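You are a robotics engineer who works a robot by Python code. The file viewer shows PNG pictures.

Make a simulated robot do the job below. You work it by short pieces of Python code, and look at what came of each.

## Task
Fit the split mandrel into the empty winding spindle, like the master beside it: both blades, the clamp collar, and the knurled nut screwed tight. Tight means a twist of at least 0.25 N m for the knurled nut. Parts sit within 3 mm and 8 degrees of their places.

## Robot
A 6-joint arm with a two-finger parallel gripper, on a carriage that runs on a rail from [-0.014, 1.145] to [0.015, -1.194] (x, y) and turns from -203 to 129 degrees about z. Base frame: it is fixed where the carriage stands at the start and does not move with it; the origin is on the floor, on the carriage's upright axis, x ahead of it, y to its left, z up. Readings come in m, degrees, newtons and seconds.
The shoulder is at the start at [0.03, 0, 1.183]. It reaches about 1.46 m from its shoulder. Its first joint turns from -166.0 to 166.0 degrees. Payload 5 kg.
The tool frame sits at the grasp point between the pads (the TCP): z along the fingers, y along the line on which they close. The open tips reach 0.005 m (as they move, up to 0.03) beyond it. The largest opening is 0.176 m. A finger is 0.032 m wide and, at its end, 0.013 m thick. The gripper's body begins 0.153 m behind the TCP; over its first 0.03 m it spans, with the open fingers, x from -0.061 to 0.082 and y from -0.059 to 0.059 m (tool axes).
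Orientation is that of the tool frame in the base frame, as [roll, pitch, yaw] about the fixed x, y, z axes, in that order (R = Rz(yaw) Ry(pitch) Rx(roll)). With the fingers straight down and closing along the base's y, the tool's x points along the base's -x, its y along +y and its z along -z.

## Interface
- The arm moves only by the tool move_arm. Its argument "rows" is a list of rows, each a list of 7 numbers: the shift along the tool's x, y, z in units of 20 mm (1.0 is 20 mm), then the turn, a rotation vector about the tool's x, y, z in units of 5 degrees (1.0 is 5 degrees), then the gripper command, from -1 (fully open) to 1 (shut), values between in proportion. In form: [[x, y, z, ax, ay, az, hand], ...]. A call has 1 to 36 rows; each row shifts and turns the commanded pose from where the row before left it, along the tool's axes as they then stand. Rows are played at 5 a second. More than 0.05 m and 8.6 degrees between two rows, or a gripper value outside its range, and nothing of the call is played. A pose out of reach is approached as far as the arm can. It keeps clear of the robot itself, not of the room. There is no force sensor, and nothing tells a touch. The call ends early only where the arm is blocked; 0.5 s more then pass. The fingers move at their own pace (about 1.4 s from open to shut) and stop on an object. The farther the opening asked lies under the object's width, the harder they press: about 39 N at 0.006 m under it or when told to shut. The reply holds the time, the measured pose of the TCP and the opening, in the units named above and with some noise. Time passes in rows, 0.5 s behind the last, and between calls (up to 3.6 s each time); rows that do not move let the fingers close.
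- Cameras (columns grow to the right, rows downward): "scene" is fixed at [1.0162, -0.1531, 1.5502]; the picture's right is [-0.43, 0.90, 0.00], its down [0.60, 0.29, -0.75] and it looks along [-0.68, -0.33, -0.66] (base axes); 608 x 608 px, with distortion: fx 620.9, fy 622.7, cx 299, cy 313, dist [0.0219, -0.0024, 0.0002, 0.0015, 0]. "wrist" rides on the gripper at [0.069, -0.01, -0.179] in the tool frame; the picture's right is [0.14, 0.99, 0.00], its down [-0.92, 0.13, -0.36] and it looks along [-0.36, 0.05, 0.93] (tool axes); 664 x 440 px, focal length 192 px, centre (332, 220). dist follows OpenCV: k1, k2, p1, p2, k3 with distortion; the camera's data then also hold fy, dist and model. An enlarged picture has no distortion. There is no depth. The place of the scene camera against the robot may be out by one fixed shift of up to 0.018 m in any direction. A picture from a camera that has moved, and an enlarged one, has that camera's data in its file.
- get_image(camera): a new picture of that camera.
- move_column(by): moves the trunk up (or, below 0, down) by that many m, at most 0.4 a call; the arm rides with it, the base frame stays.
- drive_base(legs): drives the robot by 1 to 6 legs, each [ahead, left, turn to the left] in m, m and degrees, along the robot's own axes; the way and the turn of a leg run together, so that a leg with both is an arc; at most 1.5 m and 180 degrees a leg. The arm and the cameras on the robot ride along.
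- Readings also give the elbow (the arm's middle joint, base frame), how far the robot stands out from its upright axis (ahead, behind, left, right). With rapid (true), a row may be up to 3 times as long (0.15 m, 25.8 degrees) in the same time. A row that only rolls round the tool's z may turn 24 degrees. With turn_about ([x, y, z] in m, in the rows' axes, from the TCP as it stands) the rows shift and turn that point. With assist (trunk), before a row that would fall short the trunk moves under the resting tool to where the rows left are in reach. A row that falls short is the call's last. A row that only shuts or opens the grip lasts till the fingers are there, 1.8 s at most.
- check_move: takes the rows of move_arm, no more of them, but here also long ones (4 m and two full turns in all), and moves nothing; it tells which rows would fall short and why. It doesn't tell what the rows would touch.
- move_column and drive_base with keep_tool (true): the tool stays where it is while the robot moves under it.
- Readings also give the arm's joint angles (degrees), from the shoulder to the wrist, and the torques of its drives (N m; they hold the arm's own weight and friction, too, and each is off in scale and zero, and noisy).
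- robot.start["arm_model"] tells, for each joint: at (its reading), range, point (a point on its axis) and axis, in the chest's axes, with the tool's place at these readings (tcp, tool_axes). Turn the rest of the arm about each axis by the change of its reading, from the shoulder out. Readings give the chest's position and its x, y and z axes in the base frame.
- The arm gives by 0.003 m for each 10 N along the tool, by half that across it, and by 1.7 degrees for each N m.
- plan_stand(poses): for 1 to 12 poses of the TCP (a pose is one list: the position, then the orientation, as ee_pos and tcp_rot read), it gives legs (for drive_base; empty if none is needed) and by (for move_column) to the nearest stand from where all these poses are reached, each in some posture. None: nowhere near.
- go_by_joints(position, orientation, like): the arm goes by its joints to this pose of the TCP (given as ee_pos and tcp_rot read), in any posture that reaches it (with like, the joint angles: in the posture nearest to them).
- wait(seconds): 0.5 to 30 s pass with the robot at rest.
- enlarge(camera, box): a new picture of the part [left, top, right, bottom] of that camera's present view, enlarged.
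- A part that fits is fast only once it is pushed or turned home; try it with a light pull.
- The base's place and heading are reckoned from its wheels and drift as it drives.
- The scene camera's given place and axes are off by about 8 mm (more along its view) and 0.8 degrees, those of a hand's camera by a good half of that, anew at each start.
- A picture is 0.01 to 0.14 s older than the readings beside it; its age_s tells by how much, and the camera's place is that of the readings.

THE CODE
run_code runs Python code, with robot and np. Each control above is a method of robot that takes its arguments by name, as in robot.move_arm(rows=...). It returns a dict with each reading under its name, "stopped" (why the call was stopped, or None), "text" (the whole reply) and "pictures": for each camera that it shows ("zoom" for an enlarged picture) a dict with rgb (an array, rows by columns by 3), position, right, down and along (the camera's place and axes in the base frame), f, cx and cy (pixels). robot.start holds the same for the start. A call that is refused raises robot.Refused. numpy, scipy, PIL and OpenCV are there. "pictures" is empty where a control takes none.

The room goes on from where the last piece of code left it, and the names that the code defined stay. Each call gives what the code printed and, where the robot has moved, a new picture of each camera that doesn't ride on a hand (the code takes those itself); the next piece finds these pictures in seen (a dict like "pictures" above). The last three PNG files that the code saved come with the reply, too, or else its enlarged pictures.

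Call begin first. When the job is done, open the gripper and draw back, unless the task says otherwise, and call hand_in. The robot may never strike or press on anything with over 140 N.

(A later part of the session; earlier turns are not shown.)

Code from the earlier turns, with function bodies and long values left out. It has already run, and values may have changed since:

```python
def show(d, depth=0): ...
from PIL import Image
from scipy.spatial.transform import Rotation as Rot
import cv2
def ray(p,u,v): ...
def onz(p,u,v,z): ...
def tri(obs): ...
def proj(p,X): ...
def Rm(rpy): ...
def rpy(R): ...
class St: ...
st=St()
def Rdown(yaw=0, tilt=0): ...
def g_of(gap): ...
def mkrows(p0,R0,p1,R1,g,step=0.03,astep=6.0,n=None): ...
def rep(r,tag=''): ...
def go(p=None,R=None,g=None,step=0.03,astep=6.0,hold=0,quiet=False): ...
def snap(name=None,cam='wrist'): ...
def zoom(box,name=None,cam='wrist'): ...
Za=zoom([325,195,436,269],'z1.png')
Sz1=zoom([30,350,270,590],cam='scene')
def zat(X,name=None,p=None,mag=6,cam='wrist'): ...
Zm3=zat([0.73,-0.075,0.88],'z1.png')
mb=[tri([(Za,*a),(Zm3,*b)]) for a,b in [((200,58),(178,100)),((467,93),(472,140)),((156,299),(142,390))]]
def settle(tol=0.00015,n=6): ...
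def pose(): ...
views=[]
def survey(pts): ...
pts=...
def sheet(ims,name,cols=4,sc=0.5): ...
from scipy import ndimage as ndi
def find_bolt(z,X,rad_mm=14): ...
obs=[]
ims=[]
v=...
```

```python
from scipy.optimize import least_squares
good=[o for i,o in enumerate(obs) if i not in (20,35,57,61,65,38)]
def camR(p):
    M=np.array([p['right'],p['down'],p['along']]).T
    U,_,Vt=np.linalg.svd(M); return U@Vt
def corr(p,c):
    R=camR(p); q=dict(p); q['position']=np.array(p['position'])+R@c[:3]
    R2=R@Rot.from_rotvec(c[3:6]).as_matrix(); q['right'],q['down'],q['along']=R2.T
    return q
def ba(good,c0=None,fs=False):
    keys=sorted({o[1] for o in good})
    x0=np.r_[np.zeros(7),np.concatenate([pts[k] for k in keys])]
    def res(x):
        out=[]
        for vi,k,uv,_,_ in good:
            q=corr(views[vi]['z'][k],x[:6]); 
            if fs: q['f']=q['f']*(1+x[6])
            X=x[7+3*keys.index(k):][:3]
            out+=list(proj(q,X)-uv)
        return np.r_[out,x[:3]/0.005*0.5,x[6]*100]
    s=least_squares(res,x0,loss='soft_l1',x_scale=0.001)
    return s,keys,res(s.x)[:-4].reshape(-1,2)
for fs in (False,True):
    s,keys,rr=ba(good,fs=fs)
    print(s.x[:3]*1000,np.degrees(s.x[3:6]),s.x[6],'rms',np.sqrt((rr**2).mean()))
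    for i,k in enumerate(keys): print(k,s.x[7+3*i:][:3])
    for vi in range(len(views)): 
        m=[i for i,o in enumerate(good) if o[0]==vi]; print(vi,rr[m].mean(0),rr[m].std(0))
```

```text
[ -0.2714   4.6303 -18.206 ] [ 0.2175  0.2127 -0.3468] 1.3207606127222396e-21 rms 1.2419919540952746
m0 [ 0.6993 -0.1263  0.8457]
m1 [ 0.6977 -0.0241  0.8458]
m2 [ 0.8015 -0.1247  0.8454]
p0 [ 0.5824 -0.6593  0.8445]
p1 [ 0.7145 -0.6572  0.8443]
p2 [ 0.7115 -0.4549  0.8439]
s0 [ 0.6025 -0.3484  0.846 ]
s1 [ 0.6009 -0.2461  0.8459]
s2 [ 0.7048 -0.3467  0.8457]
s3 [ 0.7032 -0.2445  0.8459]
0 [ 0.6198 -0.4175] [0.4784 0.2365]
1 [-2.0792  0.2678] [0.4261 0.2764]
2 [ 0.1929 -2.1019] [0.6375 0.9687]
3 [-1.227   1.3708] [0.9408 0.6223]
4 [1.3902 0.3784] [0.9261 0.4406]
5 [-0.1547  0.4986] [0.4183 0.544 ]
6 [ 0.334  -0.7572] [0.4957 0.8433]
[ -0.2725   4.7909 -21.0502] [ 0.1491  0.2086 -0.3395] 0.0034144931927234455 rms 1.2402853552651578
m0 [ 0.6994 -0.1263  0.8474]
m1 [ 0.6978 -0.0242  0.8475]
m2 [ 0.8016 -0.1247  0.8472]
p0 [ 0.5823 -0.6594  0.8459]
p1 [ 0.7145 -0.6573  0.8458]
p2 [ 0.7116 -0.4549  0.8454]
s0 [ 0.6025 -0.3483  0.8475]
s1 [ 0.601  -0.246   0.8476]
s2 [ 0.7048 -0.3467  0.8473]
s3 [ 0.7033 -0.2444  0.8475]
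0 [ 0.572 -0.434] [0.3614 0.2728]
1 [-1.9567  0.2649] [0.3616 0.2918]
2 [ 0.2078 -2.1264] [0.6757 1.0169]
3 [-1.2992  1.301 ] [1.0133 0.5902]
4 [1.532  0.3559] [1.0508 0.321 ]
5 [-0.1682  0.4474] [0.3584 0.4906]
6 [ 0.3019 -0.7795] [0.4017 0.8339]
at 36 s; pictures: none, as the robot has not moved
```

```python
for i,k in enumerate(keys): pts[k]=s.x[7+3*i:][:3]-[0,0,0.021]
pts['m3']=pts['m1']+pts['m2']-pts['m0']
def Rt(yaw,tilt,roll=0): return Rdown(yaw,tilt)@Rot.from_euler('x',roll,degrees=True).as_matrix()
for p,R in [([0.62,-0.52,1.0],Rt(0,-40)),([0.62,-0.28,1.0],Rt(0,-40)),([0.70,-0.42,1.03],Rt(0,25)),([0.68,-0.36,1.03],Rt(0,0,30)),([0.68,-0.42,1.03],Rt(0,0,-30))]:
    c=robot.check_move(rows=mkrows(st.p,st.R,np.array(p),R,st.g,n=4)); print(c['text'][:200])
    go(p,R,astep=7)
    v=survey(pts); print(v['r'])
sheet([v['W']['rgb'] for v in views[7:]],'z1.png',cols=2,sc=1)
sheet([views[7]['z']['b0']['rgb'],views[7]['z']['b1']['rgb'],views[7]['z']['collar']['rgb'],views[8]['z']['spin']['rgb'],views[8]['z']['master']['rgb'],views[6]['z']['master']['rgb']],'z2.png',cols=2,sc=1)
```

```text
every row is in reach
 t 38.2 pos [0.6201, -0.5189, 0.9959] rot [-179.7, 40.2, 179.8] gap 0.1759 err [ 0.1  1.1 -4.1] stopped None
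{'ee_pos': [0.6202, -0.5189, 0.9956], 'tcp_rot': [-180.0, 40.1, 179.8], 'joint angles': [54.0, 37.2, 0.0, 121.7, 98.7, 31.7, -146.4]}
every row is in reach
 t 41.3 pos [0.621, -0.2818, 0.9953] rot [179.6, 39.6, 179.8] gap 0.1759 err [ 1.  -1.8 -4.7] stopped None
{'ee_pos': [0.6211, -0.2818, 0.9953], 'tcp_rot': [179.3, 39.7, 179.9], 'joint angles': [37.0, 31.3, 0.0, 142.2, 136.6, 34.7, -172.3]}
every row is in reach
 t 45.9 pos [0.6999, -0.42, 1.0261] rot [-179.9, -24.9, -180.0] gap 0.1759 err [-0.1  0.  -3.9] stopped None
{'ee_pos': [0.6996, -0.4206, 1.0267], 'tcp_rot': [-179.8, -24.9, -179.9], 'joint angles': [27.3, 48.1, 0.0, 79.9, -11.8, 74.6, -22.0]}
every row is in reach
 t 48.6 pos [0.6795, -0.3591, 1.0259] rot [-149.7, 0.1, -179.9] gap 0.1759 err [-0.5  0.9 -4.1] stopped None
{'ee_pos': [0.6798, -0.359, 1.0255], 'tcp_rot': [-150.0, -0.1, 180.0], 'joint angles': [16.5, 34.0, 0.0, 115.4, -56.5, 35.2, 32.0]}
every row is in reach
 t 51.9 pos [0.682, -0.4199, 1.026] rot [150.2, 0.3, -179.8] gap 0.1759 err [ 2.   0.1 -4. ] stopped None
{'ee_pos': [0.6816, -0.4198, 1.0261], 'tcp_rot': [150.2, 0.3, -179.9], 'joint angles': [42.0, 46.1, 0.0, 86.6, 23.3, 69.8, -54.7]}
at 53 s; pictures: scene, z1.png, z2.png
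```

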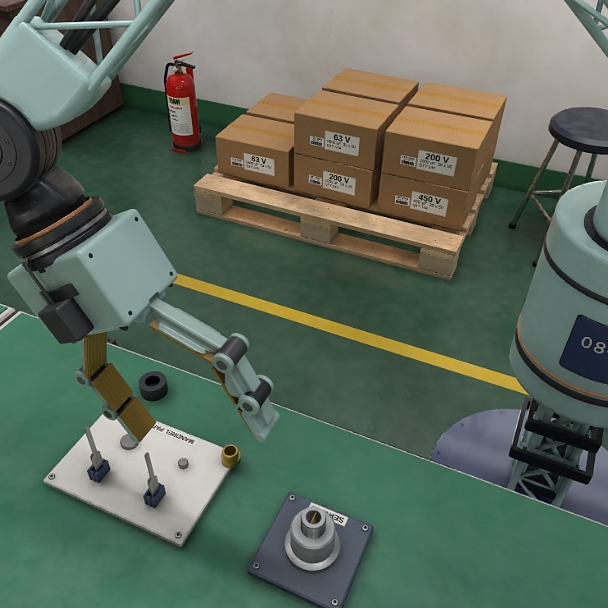

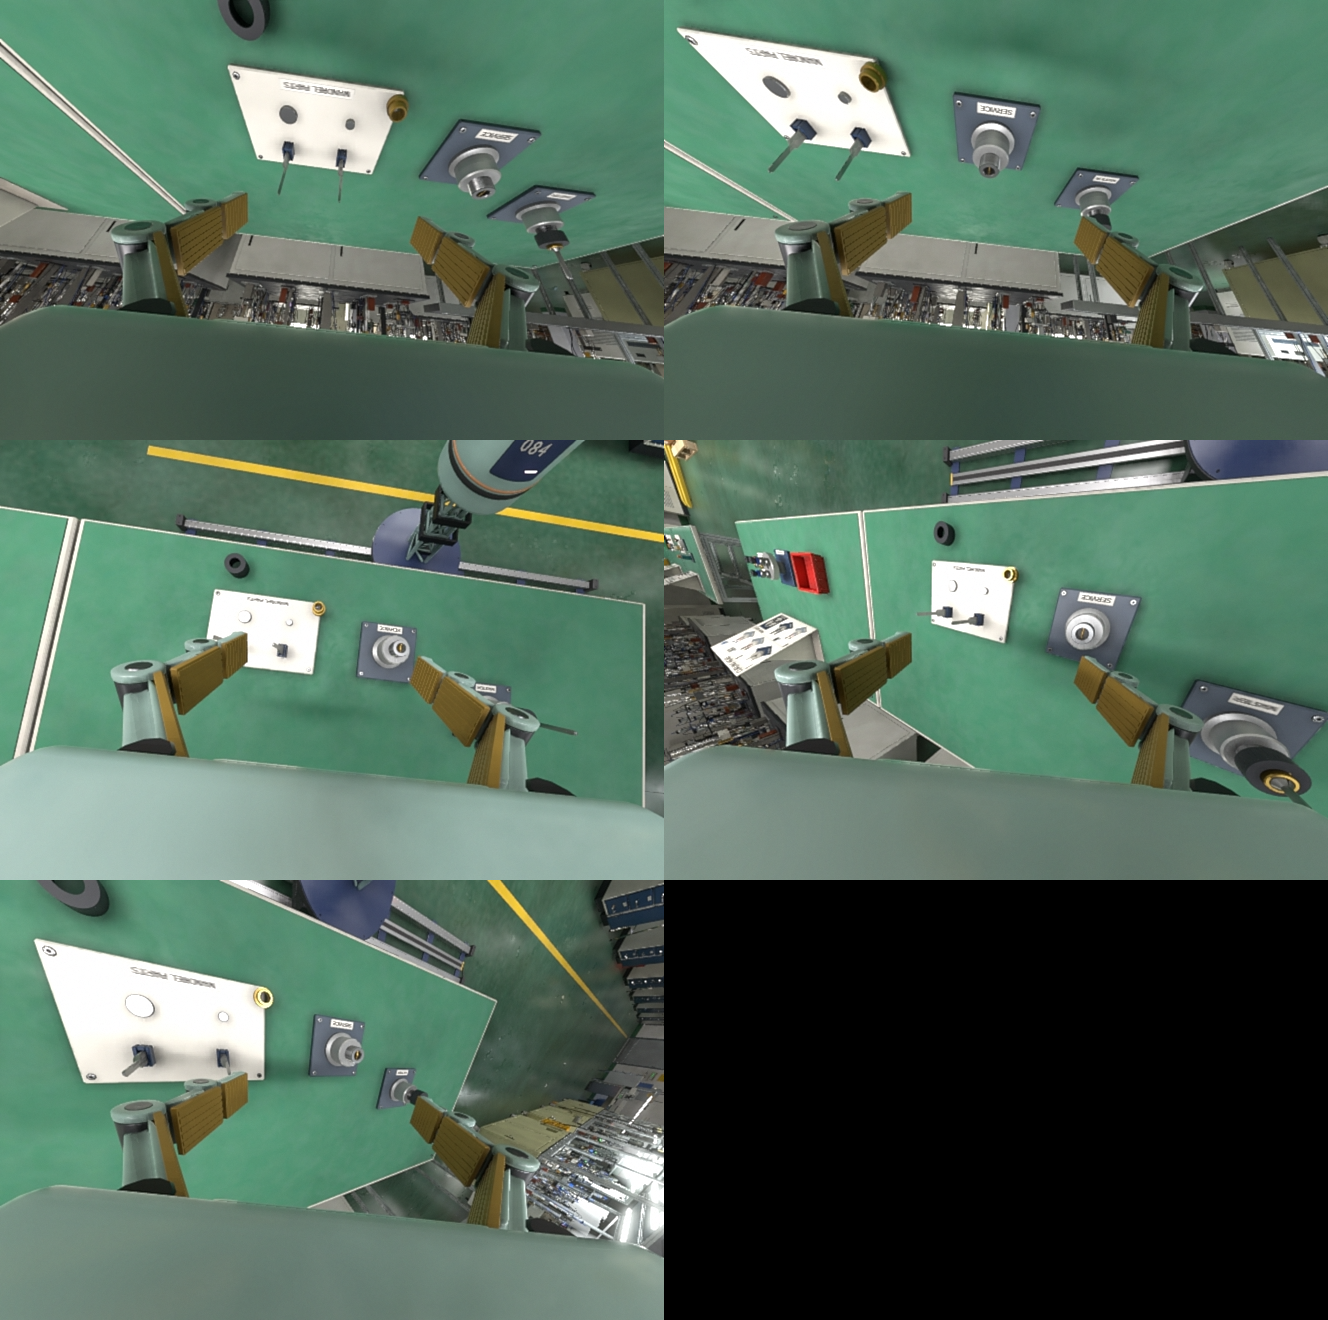

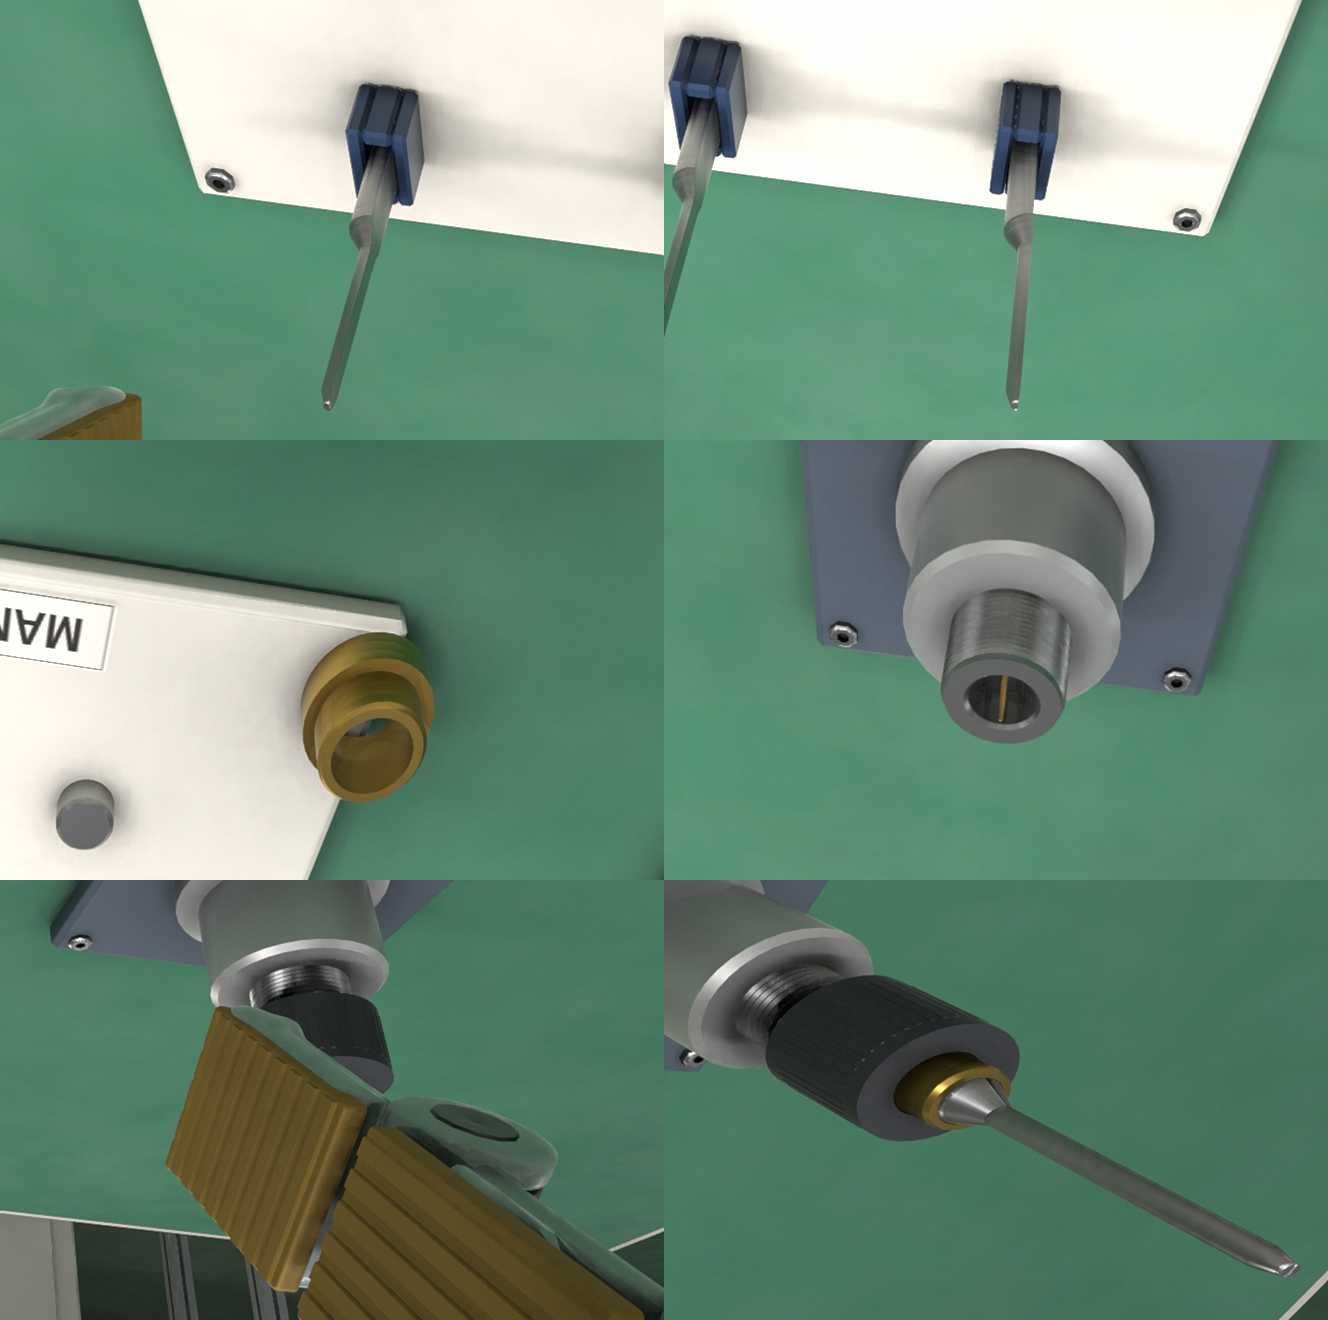

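```python
obs2=[];ims=[]
for vi,v in enumerate(views):
    if vi<7: continue
    for k,z in v['z'].items():
        if k[0] in 'smp' and len(k)==2:
            d=find_bolt(z,pts[k],11)
            if d is None: continue
            uv,sc,rr=d
            im=z['rgb'].copy(); c=cv2.getRectSubPix(im,(60,60),(float(uv[0]),float(uv[1]))); c=cv2.resize(c,(120,120))
            cv2.circle(c,(60,60),1,(255,0,0),-1); cv2.putText(c,f'{len(obs2)} v{vi}{k}',(2,12),0,0.45,(255,0,255),1); cv2.putText(c,f'{sc:.2f} {rr:.1f}',(2,114),0,0.45,(255,0,255),1)
            ims.append(c); obs2.append((vi,k,uv,sc,rr))
sheet(ims,'z1.png',cols=11,sc=1)
```

```text
at 53 s; pictures: z1.png
```

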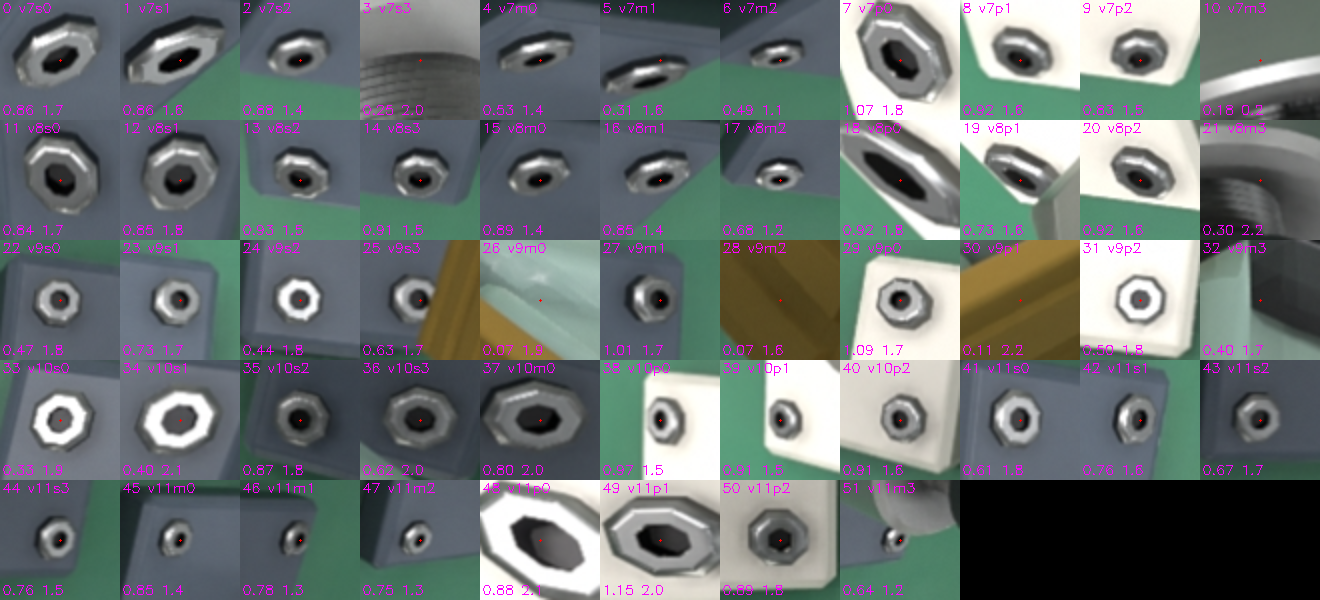

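```python
good2=good+[o for i,o in enumerate(obs2) if i not in (3,5,10,21,25,26,28,30,32,48,51)]
for fs in (True,False):
    s,keys,rr=ba(good2,fs=fs)
    print(s.x[:3]*1000,np.degrees(s.x[3:6]),s.x[6],'rms',np.sqrt((rr**2).mean()))
    for i,k in enumerate(keys): print(k,s.x[7+3*i:][:3])
    for vi in range(len(views)): 
        m=[i for i,o in enumerate(good2) if o[0]==vi]; print(vi,rr[m].mean(0),rr[m].std(0))
CC=s.x[:6].copy()
for i,k in enumerate(keys): pts[k]=s.x[7+3*i:][:3].copy()
# camera in tool frame per view
for v in views:
    R=Rm(v['r']['tcp_rot']); p=np.array(v['r']['ee_pos'])
    print(R.T@(v['W']['position']-p), np.degrees(Rot.from_matrix(R.T@camR(v['W'])).as_rotvec()))
```

```text
[-0.7737  0.268  -6.6817] [ 0.2417  0.2417 -0.2741] 0.00021877538752878938 rms 1.4663756076369188
m0 [ 0.6994 -0.1264  0.8334]
m1 [ 0.698  -0.0243  0.8336]
m2 [ 0.8015 -0.1249  0.8336]
p0 [ 0.5821 -0.6587  0.8324]
p1 [ 0.7143 -0.6574  0.8318]
p2 [ 0.7114 -0.4548  0.8317]
s0 [ 0.6025 -0.3482  0.8337]
s1 [ 0.601  -0.246   0.8336]
s2 [ 0.7047 -0.3466  0.8337]
s3 [ 0.7032 -0.2446  0.8338]
0 [0.3539 0.1973] [0.2279 0.3532]
1 [-1.6201  0.4108] [0.1643 0.2235]
2 [ 1.1512 -1.7842] [0.7671 0.7313]
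3 [-0.7627  2.5853] [0.6222 0.3822]
4 [2.0089 0.2475] [0.8483 0.6376]
5 [0.0217 0.2298] [0.4777 0.5063]
6 [ 1.4364 -1.4073] [0.9283 1.1537]
7 [-1.4853  0.9349] [0.8067 0.595 ]
8 [-0.4082 -1.2664] [0.6819 0.8392]
9 [ 0.0523 -0.2992] [0.1873 0.2237]
10 [-0.1018  1.9486] [0.246  0.2651]
11 [ 0.3199 -2.4958] [1.5399 1.5334]
[-0.7725  0.2924 -6.6067] [ 0.245   0.2417 -0.275 ] 7.966230724902524e-23 rms 1.4659973641300899
m0 [ 0.6994 -0.1264  0.8334]
m1 [ 0.698  -0.0243  0.8336]
m2 [ 0.8015 -0.1249  0.8336]
p0 [ 0.5821 -0.6587  0.8324]
p1 [ 0.7143 -0.6574  0.8318]
p2 [ 0.7114 -0.4548  0.8317]
s0 [ 0.6025 -0.3482  0.8337]
s1 [ 0.601  -0.246   0.8336]
s2 [ 0.7047 -0.3466  0.8337]
s3 [ 0.7032 -0.2446  0.8338]
0 [0.3626 0.1928] [0.23  0.354]
1 [-1.6231  0.4111] [0.1729 0.2269]
2 [ 1.1493 -1.7909] [0.7667 0.7257]
3 [-0.7582  2.5808] [0.6099 0.3834]
4 [2.0065 0.2455] [0.8409 0.6444]
5 [0.0268 0.2298] [0.4815 0.5114]
6 [ 1.4396 -1.3974] [0.939  1.1582]
7 [-1.4804  0.9542] [0.7896 0.6062]
8 [-0.4178 -1.2663] [0.6857 0.8434]
9 [ 0.0505 -0.3005] [0.1879 0.2184]
10 [-0.0979  1.9511] [0.2458 0.2836]
11 [ 0.301  -2.4919] [1.5021 1.559 ]
[ 0.069  -0.0087 -0.18  ] [-17.5105 -15.2115  81.0621]
[ 0.0704 -0.0092 -0.1801] [-17.4809 -15.2073  81.0264]
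[ 0.069  -0.0111 -0.179 ] [-17.5087 -15.2505  81.1249]
[ 0.0684 -0.0099 -0.1798] [-17.3534 -15.0839  80.9144]
[ 0.0686 -0.011  -0.1784] [-17.4038 -15.2025  81.0547]
[ 0.0686 -0.0101 -0.1799] [-17.5928 -15.1543  81.089 ]
[ 0.0679 -0.0116 -0.1793] [-17.6855 -15.2533  81.1692]
[ 0.0687 -0.0094 -0.1795] [-17.4612 -15.1561  81.0856]
[ 0.0695 -0.0089 -0.1805] [-17.4027 -15.3186  80.99  ]
[ 0.0685 -0.0091 -0.179 ] [-17.5075 -15.2011  81.068 ]
[ 0.0689 -0.0105 -0.1791] [-17.45   -15.165   80.9989]
[ 0.0692 -0.0092 -0.1807] [-17.4455 -15.2342  80.9332]
at 53 s; pictures: none, as the robot has not moved
```

```python
def corr2(p,c,d):
    q=corr(p,c); q['position']=q['position']+d[:3]
    R2=Rot.from_rotvec(d[3:6]).as_matrix()@np.array([q['right'],q['down'],q['along']]).T; q['right'],q['down'],q['along']=R2.T
    return q
def ba2(good):
    keys=sorted({o[1] for o in good}); nv=len(views); nk=len(keys)
    x0=np.r_[CC,np.concatenate([pts[k] for k in keys]),np.zeros(6*nv)]
    def res(x):
        out=[];D=x[6+3*nk:].reshape(nv,6)
        cams=[corr2(v['W'],x[:6],D[i]) for i,v in enumerate(views)]
        for vi,k,uv,_,_ in good:
            z=views[vi]['z'][k]; q=dict(cams[vi]); q.update(f=z['f'],cx=z['cx'],cy=z['cy'])
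            out+=list((proj(q,x[6+3*keys.index(k):][:3])-uv)/0.3)
        return np.r_[out,(D[:,:3]/0.0005).ravel(),(D[:,3:]/np.radians(0.06)).ravel(),x[:3]/0.005]
    s=least_squares(res,x0,x_scale=0.001,loss='soft_l1',f_scale=2)
    return s,keys,res(s.x)[:2*len(good)].reshape(-1,2)*0.3
s,keys,rr=ba2(good2); nk=len(keys)
print(s.x[:3]*1000,np.degrees(s.x[3:6]),'rms',np.sqrt((rr**2).mean()))
CC=s.x[:6].copy(); D=s.x[6+3*nk:].reshape(-1,6)
for i,k in enumerate(keys): pts[k]=s.x[6+3*i:][:3].copy(); print(k,pts[k])
for i,v in enumerate(views):
    v['d']=D[i]; q=corr2(v['W'],CC,D[i]); R=Rm(v['r']['tcp_rot']); p=np.array(v['r']['ee_pos'])
    print(i,D[i,:3]*1000,np.degrees(D[i,3:]), R.T@(q['position']-p))
cov=np.linalg.inv(s.jac.T@s.jac); print(np.sqrt(np.diag(cov))[:6]*1000)
```

```text
[-1.223   0.226  -6.9197] [ 0.2082  0.2548 -0.1341] rms 0.10781755737610983
m0 [ 0.7002 -0.1262  0.8336]
m1 [ 0.6989 -0.024   0.8337]
m2 [ 0.8025 -0.125   0.8337]
p0 [ 0.5816 -0.6591  0.8319]
p1 [ 0.7138 -0.6576  0.8318]
p2 [ 0.7114 -0.4551  0.8317]
s0 [ 0.6027 -0.3482  0.8337]
s1 [ 0.6014 -0.2459  0.8337]
s2 [ 0.705  -0.3469  0.8337]
s3 [ 0.7037 -0.2446  0.8338]
0 [0.1502 0.3777 0.3179] [-0.03   -0.0652  0.0194] [ 0.071  -0.0099 -0.1868]
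1 [ 0.2849 -0.4986  0.1147] [-0.0036 -0.0184 -0.0015] [ 0.0722 -0.0112 -0.1867]
2 [-0.2407 -0.1622 -0.5069] [-0.0542  0.0228  0.1074] [ 0.0714 -0.0125 -0.185 ]
3 [-0.1178  0.1485  0.7509] [ 0.0416  0.0243 -0.0181] [ 0.0703 -0.0113 -0.1871]
4 [0.3185 0.2221 0.4742] [ 0.0019 -0.0622 -0.0183] [ 0.0708 -0.0121 -0.1854]
5 [ 0.0717 -0.0241 -0.3344] [-0.0075 -0.0231 -0.0534] [ 0.0708 -0.0116 -0.1861]
6 [-0.3187  0.9993 -0.5225] [-0.0751  0.0277  0.0732] [ 0.0704 -0.0121 -0.1853]
7 [-0.0954 -0.5072  0.0787] [-0.0424 -0.0148 -0.0226] [ 0.0709 -0.0114 -0.1861]
8 [ 0.1957 -0.4044  0.3873] [ 0.0328  0.0748 -0.0187] [ 0.0712 -0.0108 -0.1872]
9 [-0.1209 -0.0142  0.0698] [0.0179 0.0136 0.0117] [ 0.0707 -0.0107 -0.1855]
10 [0.1204 0.1978 0.0523] [-0.0269 -0.0418  0.0175] [ 0.0709 -0.0119 -0.1858]
11 [-0.2465 -0.1477 -1.2261] [ 0.095   0.056  -0.0448] [ 0.0715 -0.0114 -0.1863]
[0.2234 0.2972 0.5932 0.5303 0.5511 0.8019]
at 53 s; pictures: none, as the robot has not moved
```

```python
def zc(v,k):
    z=v['z'][k]; q=corr2(v['W'],CC,v['d']); q.update(f=z['f'],cx=z['cx'],cy=z['cy'],rgb=z['rgb']); return q
def projN(p,X):
    d=np.asarray(X)-p['position']; z=d@p['along']
    return np.c_[p['cx']+p['f']*(d@p['right'])/z,p['cy']+p['f']*(d@p['down'])/z]
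def circ(c,r,n=72,a=None):
    a=np.linspace(0,2*np.pi,n,endpoint=False) if a is None else a
    return np.array(c)+np.c_[r*np.cos(a),r*np.sin(a),0*a]
def draw(p,curves,im=None,sc=1,col=(255,0,0)):
    im=(cv2.resize(p['rgb'],None,fx=sc,fy=sc,interpolation=cv2.INTER_CUBIC) if sc!=1 else p['rgb'].copy()) if im is None else im
    for X in curves:
        for u,v in projN(p,np.atleast_2d(X)):
            u=(u+0.5)*sc-0.5;v=(v+0.5)*sc-0.5
            if 0<=u<im.shape[1]-1 and 0<=v<im.shape[0]-1: im[int(round(v)),int(round(u))]=col; im[int(round(v))+1,int(round(u))]=col
    return im
def fitcirc(cams,c,r,search=(6,3,2),fixz=False,fixr=False):
    x=np.r_[c,r]; a=np.linspace(0,2*np.pi,72,endpoint=False)
    for sr in search:
        E=[]
        for p in cams:
            g=ndi.gaussian_filter(p['rgb'].astype(float),(0.8,0.8,0))
            P=projN(p,circ(x[:3],x[3],a=a)); T=np.roll(P,-1,0)-np.roll(P,1,0); N=np.c_[T[:,1],-T[:,0]]; N/=np.linalg.norm(N,axis=1)[:,None]
            t=np.arange(-sr-1,sr+1.01,0.25); Q=P[:,None]+N[:,None]*t[None,:,None]
            I=np.stack([ndi.map_coordinates(g[...,ch],[Q[...,1],Q[...,0]],order=1,mode='nearest') for ch in range(3)],-1)
            G=np.linalg.norm(I[:,4:]-I[:,:-4],axis=2); tt=t[2:-2]; j=G.argmax(1); w=G.max(1)
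            ok=(w>6)&(j>0)&(j<len(tt)-1)
            E.append((p,a[ok],(P+N*tt[j][:,None])[ok],N[ok]))
        def res(y):
            return np.r_[np.concatenate([((projN(p,circ(y[:3],y[3],a=aa))-Q)*N).sum(1) for p,aa,Q,N in E]),(y[2]-c[2])*(1e6 if fixz else 0),(y[3]-r)*(1e6 if fixr else 0)]
        s=least_squares(res,x,loss='cauchy',f_scale=0.5,x_scale=0.001); x=s.x
    return x, np.median(np.abs(s.fun)), len(s.fun)
cams=[zc(views[i],'spin') for i in (0,1,2,3,4,5,8,10)]
sheet([draw(p,[circ([0.6532,-0.2964,0.898],0.009),circ([0.6532,-0.2964,0.898],0.015)]) for p in cams],'z1.png',cols=2,sc=1)
```

```text
at 53 s; pictures: z1.png
```

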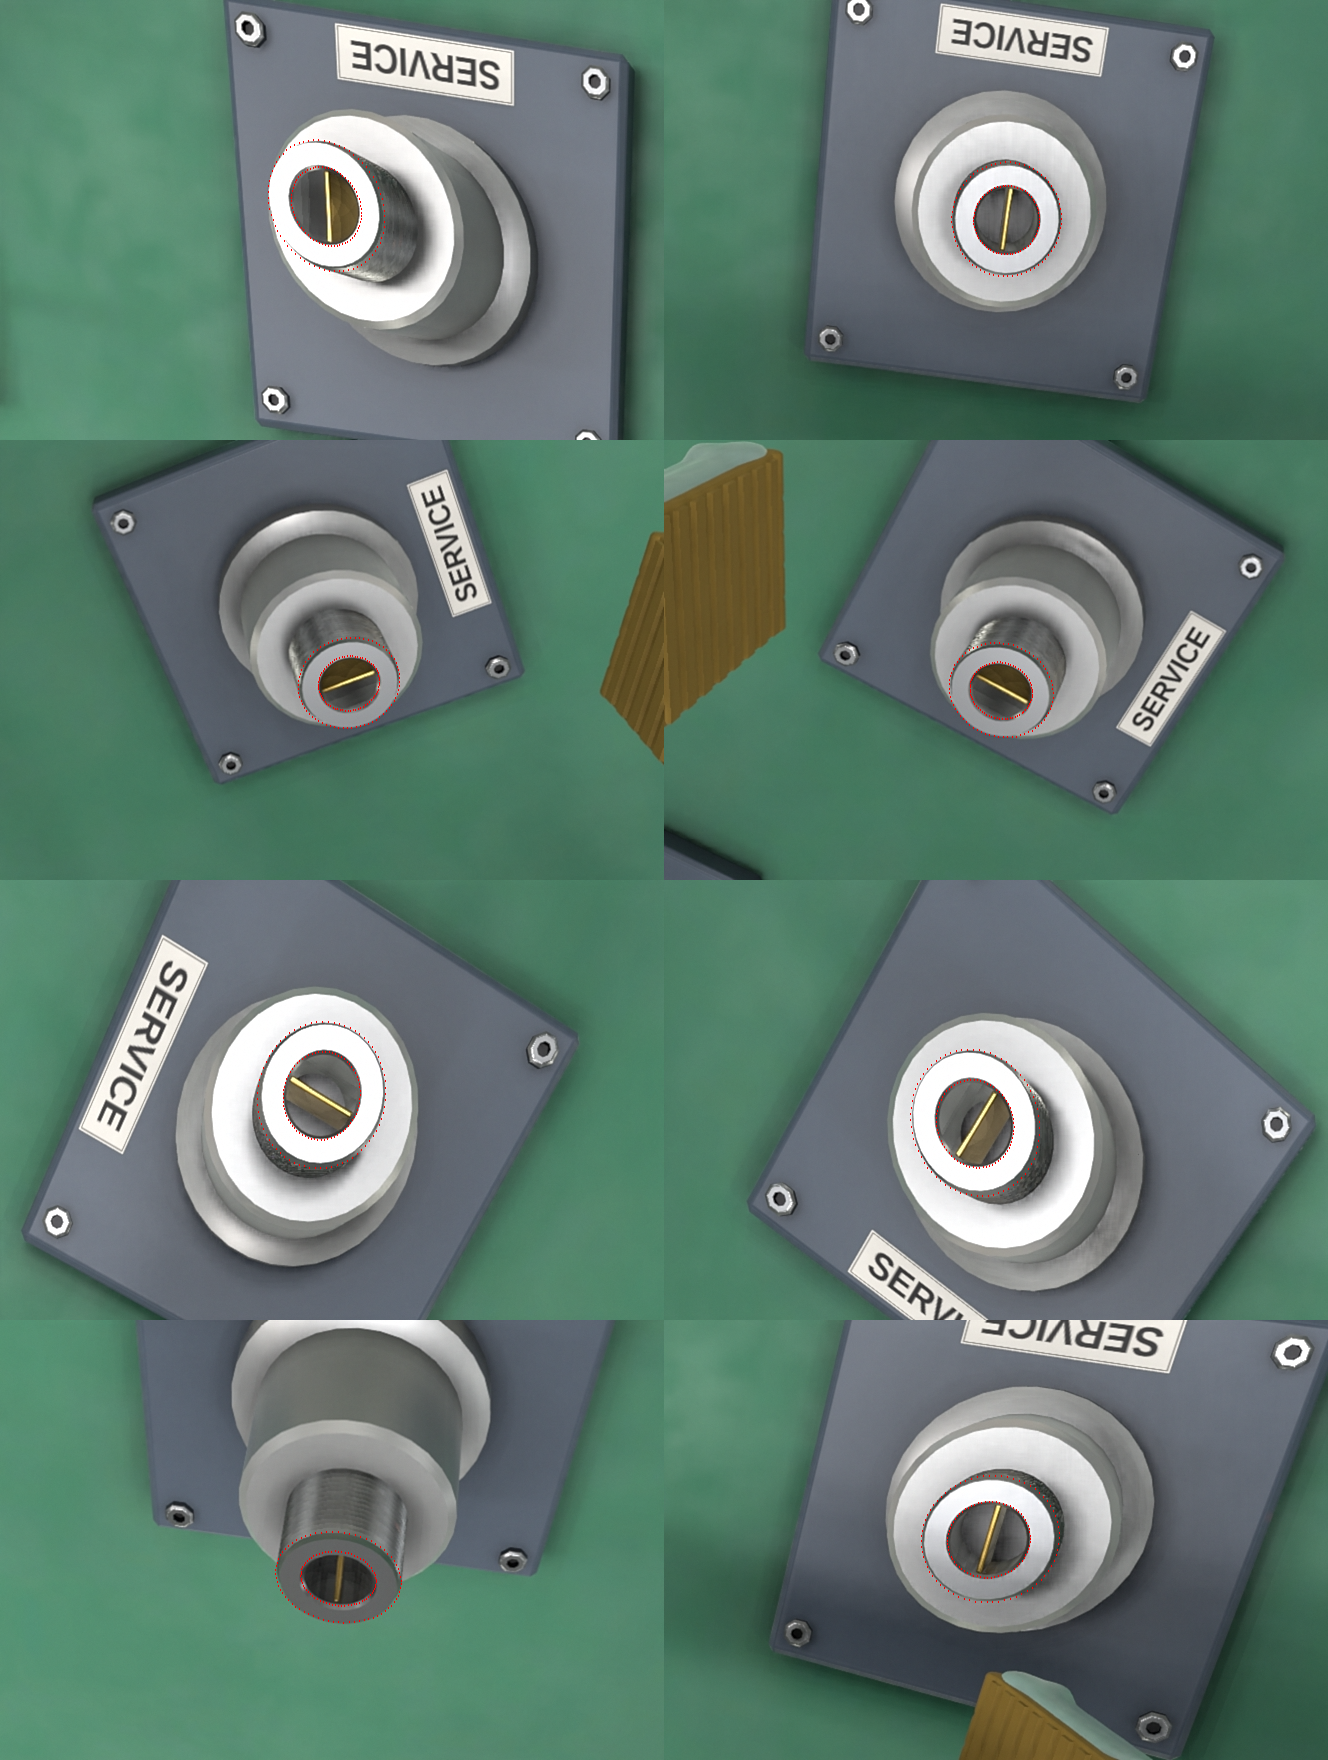

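```python
print(fitcirc(cams,[0.6532,-0.2964,0.898],0.009)); print(fitcirc(cams,[0.6532,-0.2964,0.898],0.0143))
print('septum',tri([(cams[0],326,173),(cams[1],346,188),(cams[2],373,232),(cams[3],362,262),(cams[4],293,200),(cams[7],335,187)]))
print('septum',tri([(cams[0],330,240),(cams[1],339,249),(cams[2],322,251),(cams[3],313,237),(cams[4],351,235),(cams[7],316,250)]))
def crop(p,X,w=330,h=220,sc=2):
    u,v=projN(p,np.atleast_2d(X))[0]; l=int(np.clip(u-w/2,0,p['rgb'].shape[1]-w)); t=int(np.clip(v-h/2,0,p['rgb'].shape[0]-h))
    q=dict(p); q['rgb']=cv2.resize(p['rgb'][t:t+h,l:l+w],None,fx=sc,fy=sc,interpolation=cv2.INTER_CUBIC); q['f']=p['f']*sc; q['cx']=(p['cx']-l+0.5)*sc-0.5; q['cy']=(p['cy']-t+0.5)*sc-0.5
    return q
cc=[crop(zc(views[i],'collar'),[0.582,-0.456,0.84],220,220) for i in (0,1,2,3,4,5,6,7,8,9,10,11)]
sheet([p['rgb'] for p in cc],'z1.png',cols=3,sc=1)
ni=[i for i in range(12) if 'nut' in views[i]['z']]; print(ni)
cn=[crop(zc(views[i],'nut'),[0.523,-0.622,0.84],440,440,1) for i in ni]
sheet([p['rgb'] for p in cn],'z2.png',cols=3,sc=1)
```

```text
(array([ 0.6532, -0.2964,  0.8994,  0.0091]), np.float64(0.2438327512611255), 560)
(array([ 0.6532, -0.2964,  0.8994,  0.0141]), np.float64(0.24857772126879235), 555)
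septum (array([ 0.6454, -0.2965,  0.897 ]), [0.00011956079739410714, 0.00038782662218369467, 3.317679755150933e-05, 0.0001944751207461728, 0.0003872929340344764, 0.00030376884940446077])
septum (array([ 0.6611, -0.2961,  0.8972]), [0.00017048028269355713, 0.00013512866439856463, 0.00026809471725661806, 0.0003205930731099575, 0.0004373595835143804, 0.0002466496371242387])
[1, 3, 4, 5, 6, 9, 10, 11]
at 53 s; pictures: z1.png, z2.png
```

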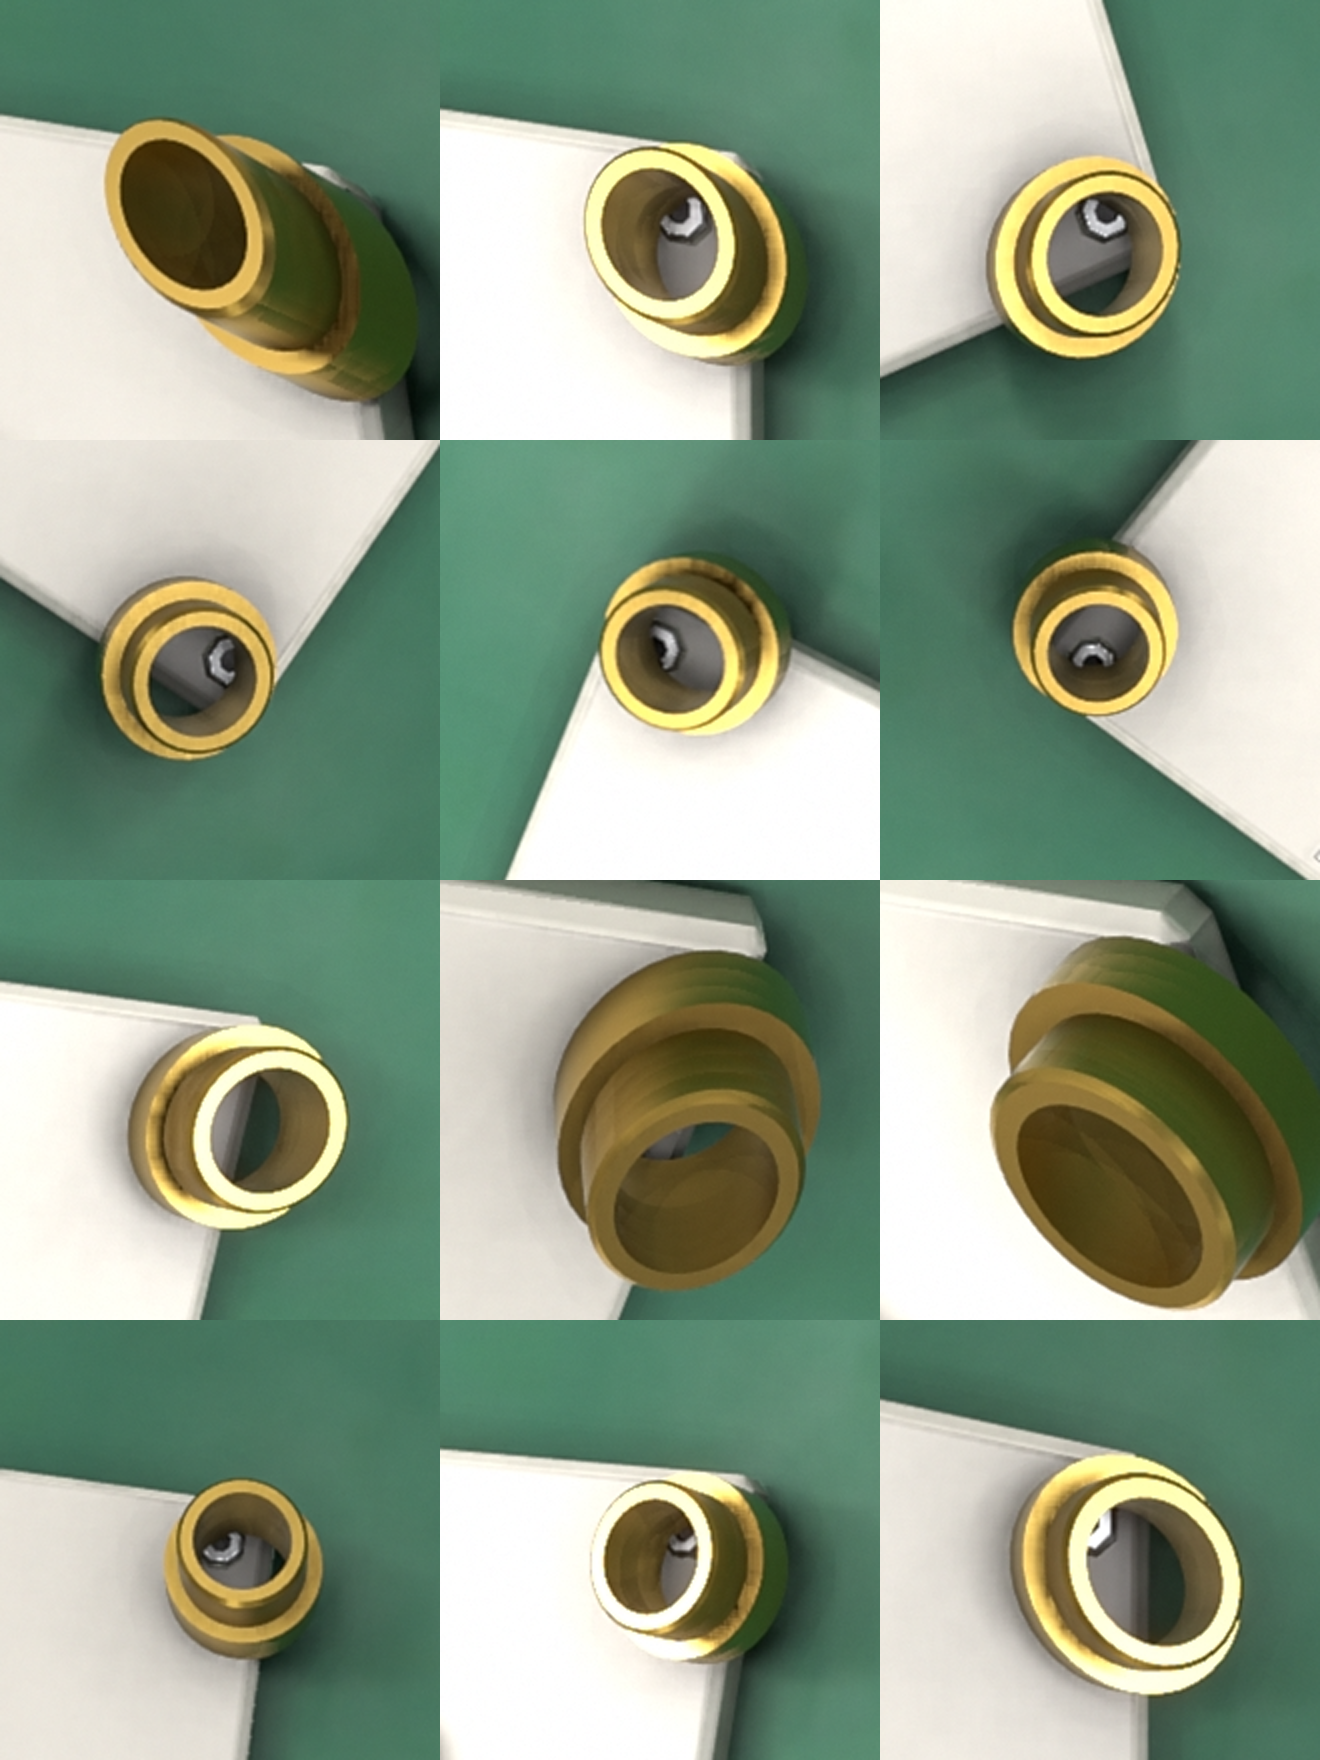

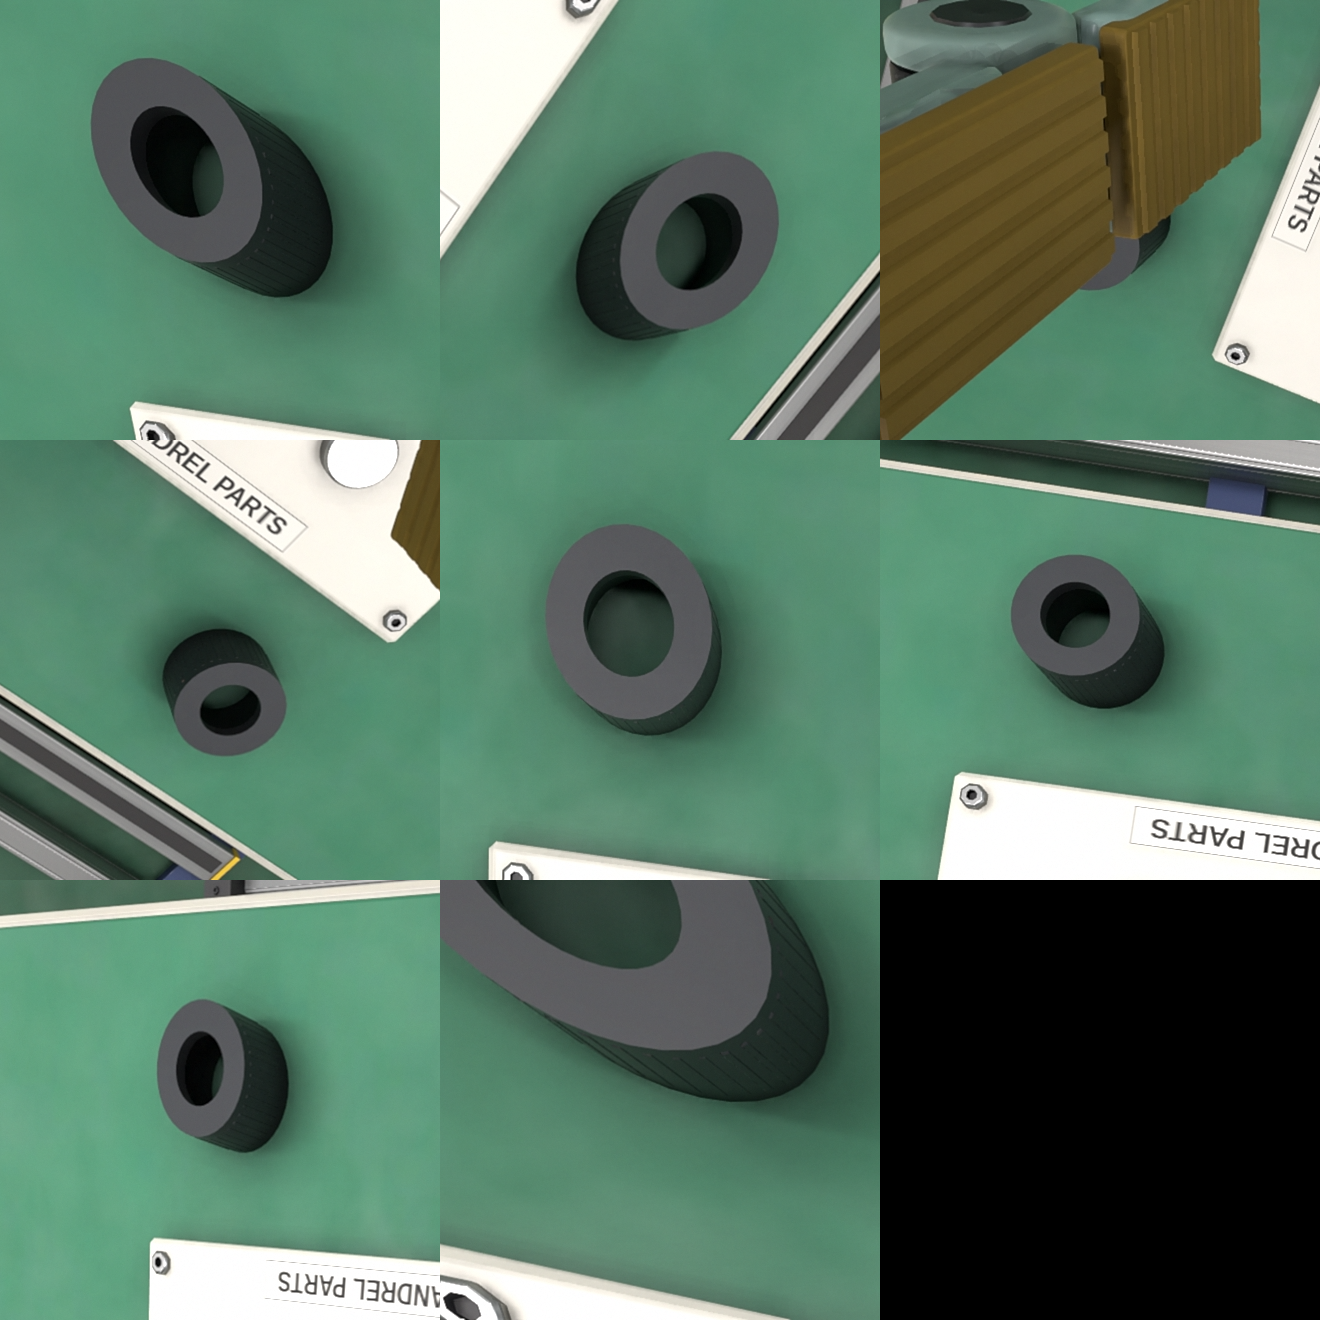

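```python
cuv=[(184,214),(220,235),(226,254),(203,241),(237,226),(219,212),(271,250),(256,317),(230,318),(241,218),(212,239),(273,253)]
X,e=tri([(p,*uv) for p,uv in zip(cc,cuv)]); print('collar top',X,np.round(e,4))
ccs=[zc(views[i],'collar') for i in range(12)]
ci,_,_=o=fitcirc(ccs,X,0.0085); print(o)
co=fitcirc(ccs,ci[:3],0.0107); print(co)
nuv={0:(177,161),1:(259,241),3:(230,268),4:(189,183),5:(195,175),6:(200,188)}
Xn,e=tri([(cn[i],*uv) for i,uv in nuv.items()]); print('nut top',Xn,np.round(e,4))
cns=[cn[i] for i in nuv]
ni_=fitcirc(cns,Xn,0.012); no_=fitcirc(cns,Xn,0.022); print(ni_,no_)
C=ci[:3]
sheet([draw(p,[circ(C,ci[3]),circ(C-[0,0,0.0007],0.0112),circ(C-[0,0,0.012],0.0145),circ(C-[0,0,0.021],0.0145)]) for p in [cc[i] for i in (0,1,6,7,8,9)]]+[draw(p,[circ(ni_[0][:3],ni_[0][3]),circ(ni_[0][:3],no_[0][3]),circ(ni_[0][:3]-[0,0,0.026],no_[0][3])]) for p in cns[:3]],'z1.png',cols=3,sc=1)
```

```text
collar top [ 0.5851 -0.452   0.8511] [0.0002 0.0001 0.0003 0.0003 0.0013 0.0001 0.0003 0.0002 0.0002 0.0005
 0.0004 0.0001]
(array([ 0.5851, -0.452 ,  0.8513,  0.0082]), np.float64(0.24576792381654206), 864)
(array([ 0.5851, -0.4519,  0.8513,  0.0103]), np.float64(0.2558552404057107), 802)
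nut top [ 0.5186 -0.6304  0.8417] [0.0003 0.0003 0.0005 0.0003 0.0001 0.0002]
(array([ 0.5188, -0.6302,  0.8423,  0.0114]), np.float64(0.24817804173937763), 434) (array([ 0.5188, -0.6302,  0.8423,  0.021 ]), np.float64(0.24755787576626273), 428)
at 53 s; pictures: z1.png
```

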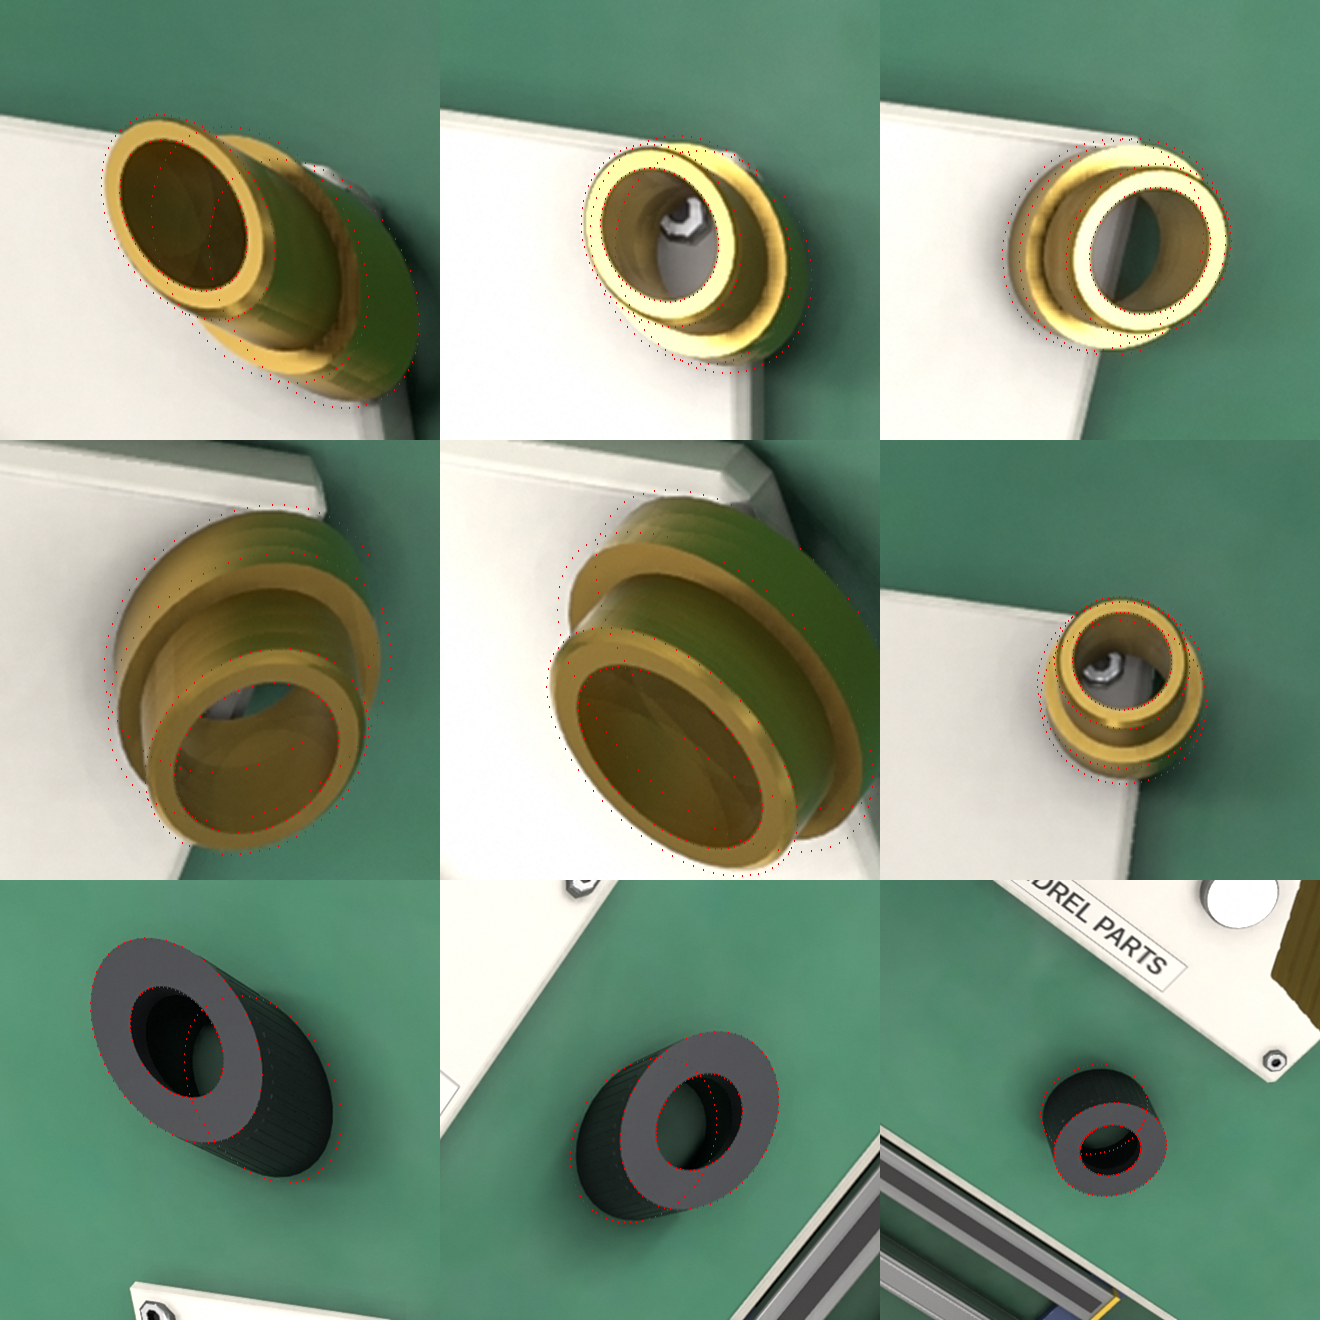

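```python
MC=(pts['m1']+pts['m2'])/2; print(MC)
mi=[i for i in range(12) if 'master' in views[i]['z']]; print(mi)
cm=[zc(views[i],'master') for i in (0,6,7,10) if i in mi]
o1=fitcirc([cm[0],cm[1]],[MC[0],MC[1],0.921],0.0082,search=(10,5,3,2)); print(o1)
def M(z): return [MC[0],MC[1],z]
sheet([draw(p,[circ(M(0.9213),0.0082),circ(M(0.9135),0.021),circ(M(0.890),0.021),np.array([M(z) for z in np.arange(0.96,0.99,0.005)])]) for p in cm],'z1.png',cols=2,sc=1)
cb=[zc(views[i],k) for k,i in [('b0',7),('b1',7),('b0',8),('b1',8),('b0',1),('b1',1),('b0',6),('b1',6)]]
sheet([p['rgb'] for p in cb],'z2.png',cols=2,sc=1)
```

```text
[ 0.7507 -0.0745  0.8337]
[0, 1, 3, 6, 7, 8, 9, 11]
(array([ 0.7524, -0.0735,  0.9192,  0.0095]), np.float64(0.7881861151487071), 95)
at 53 s; pictures: z1.png, z2.png
```

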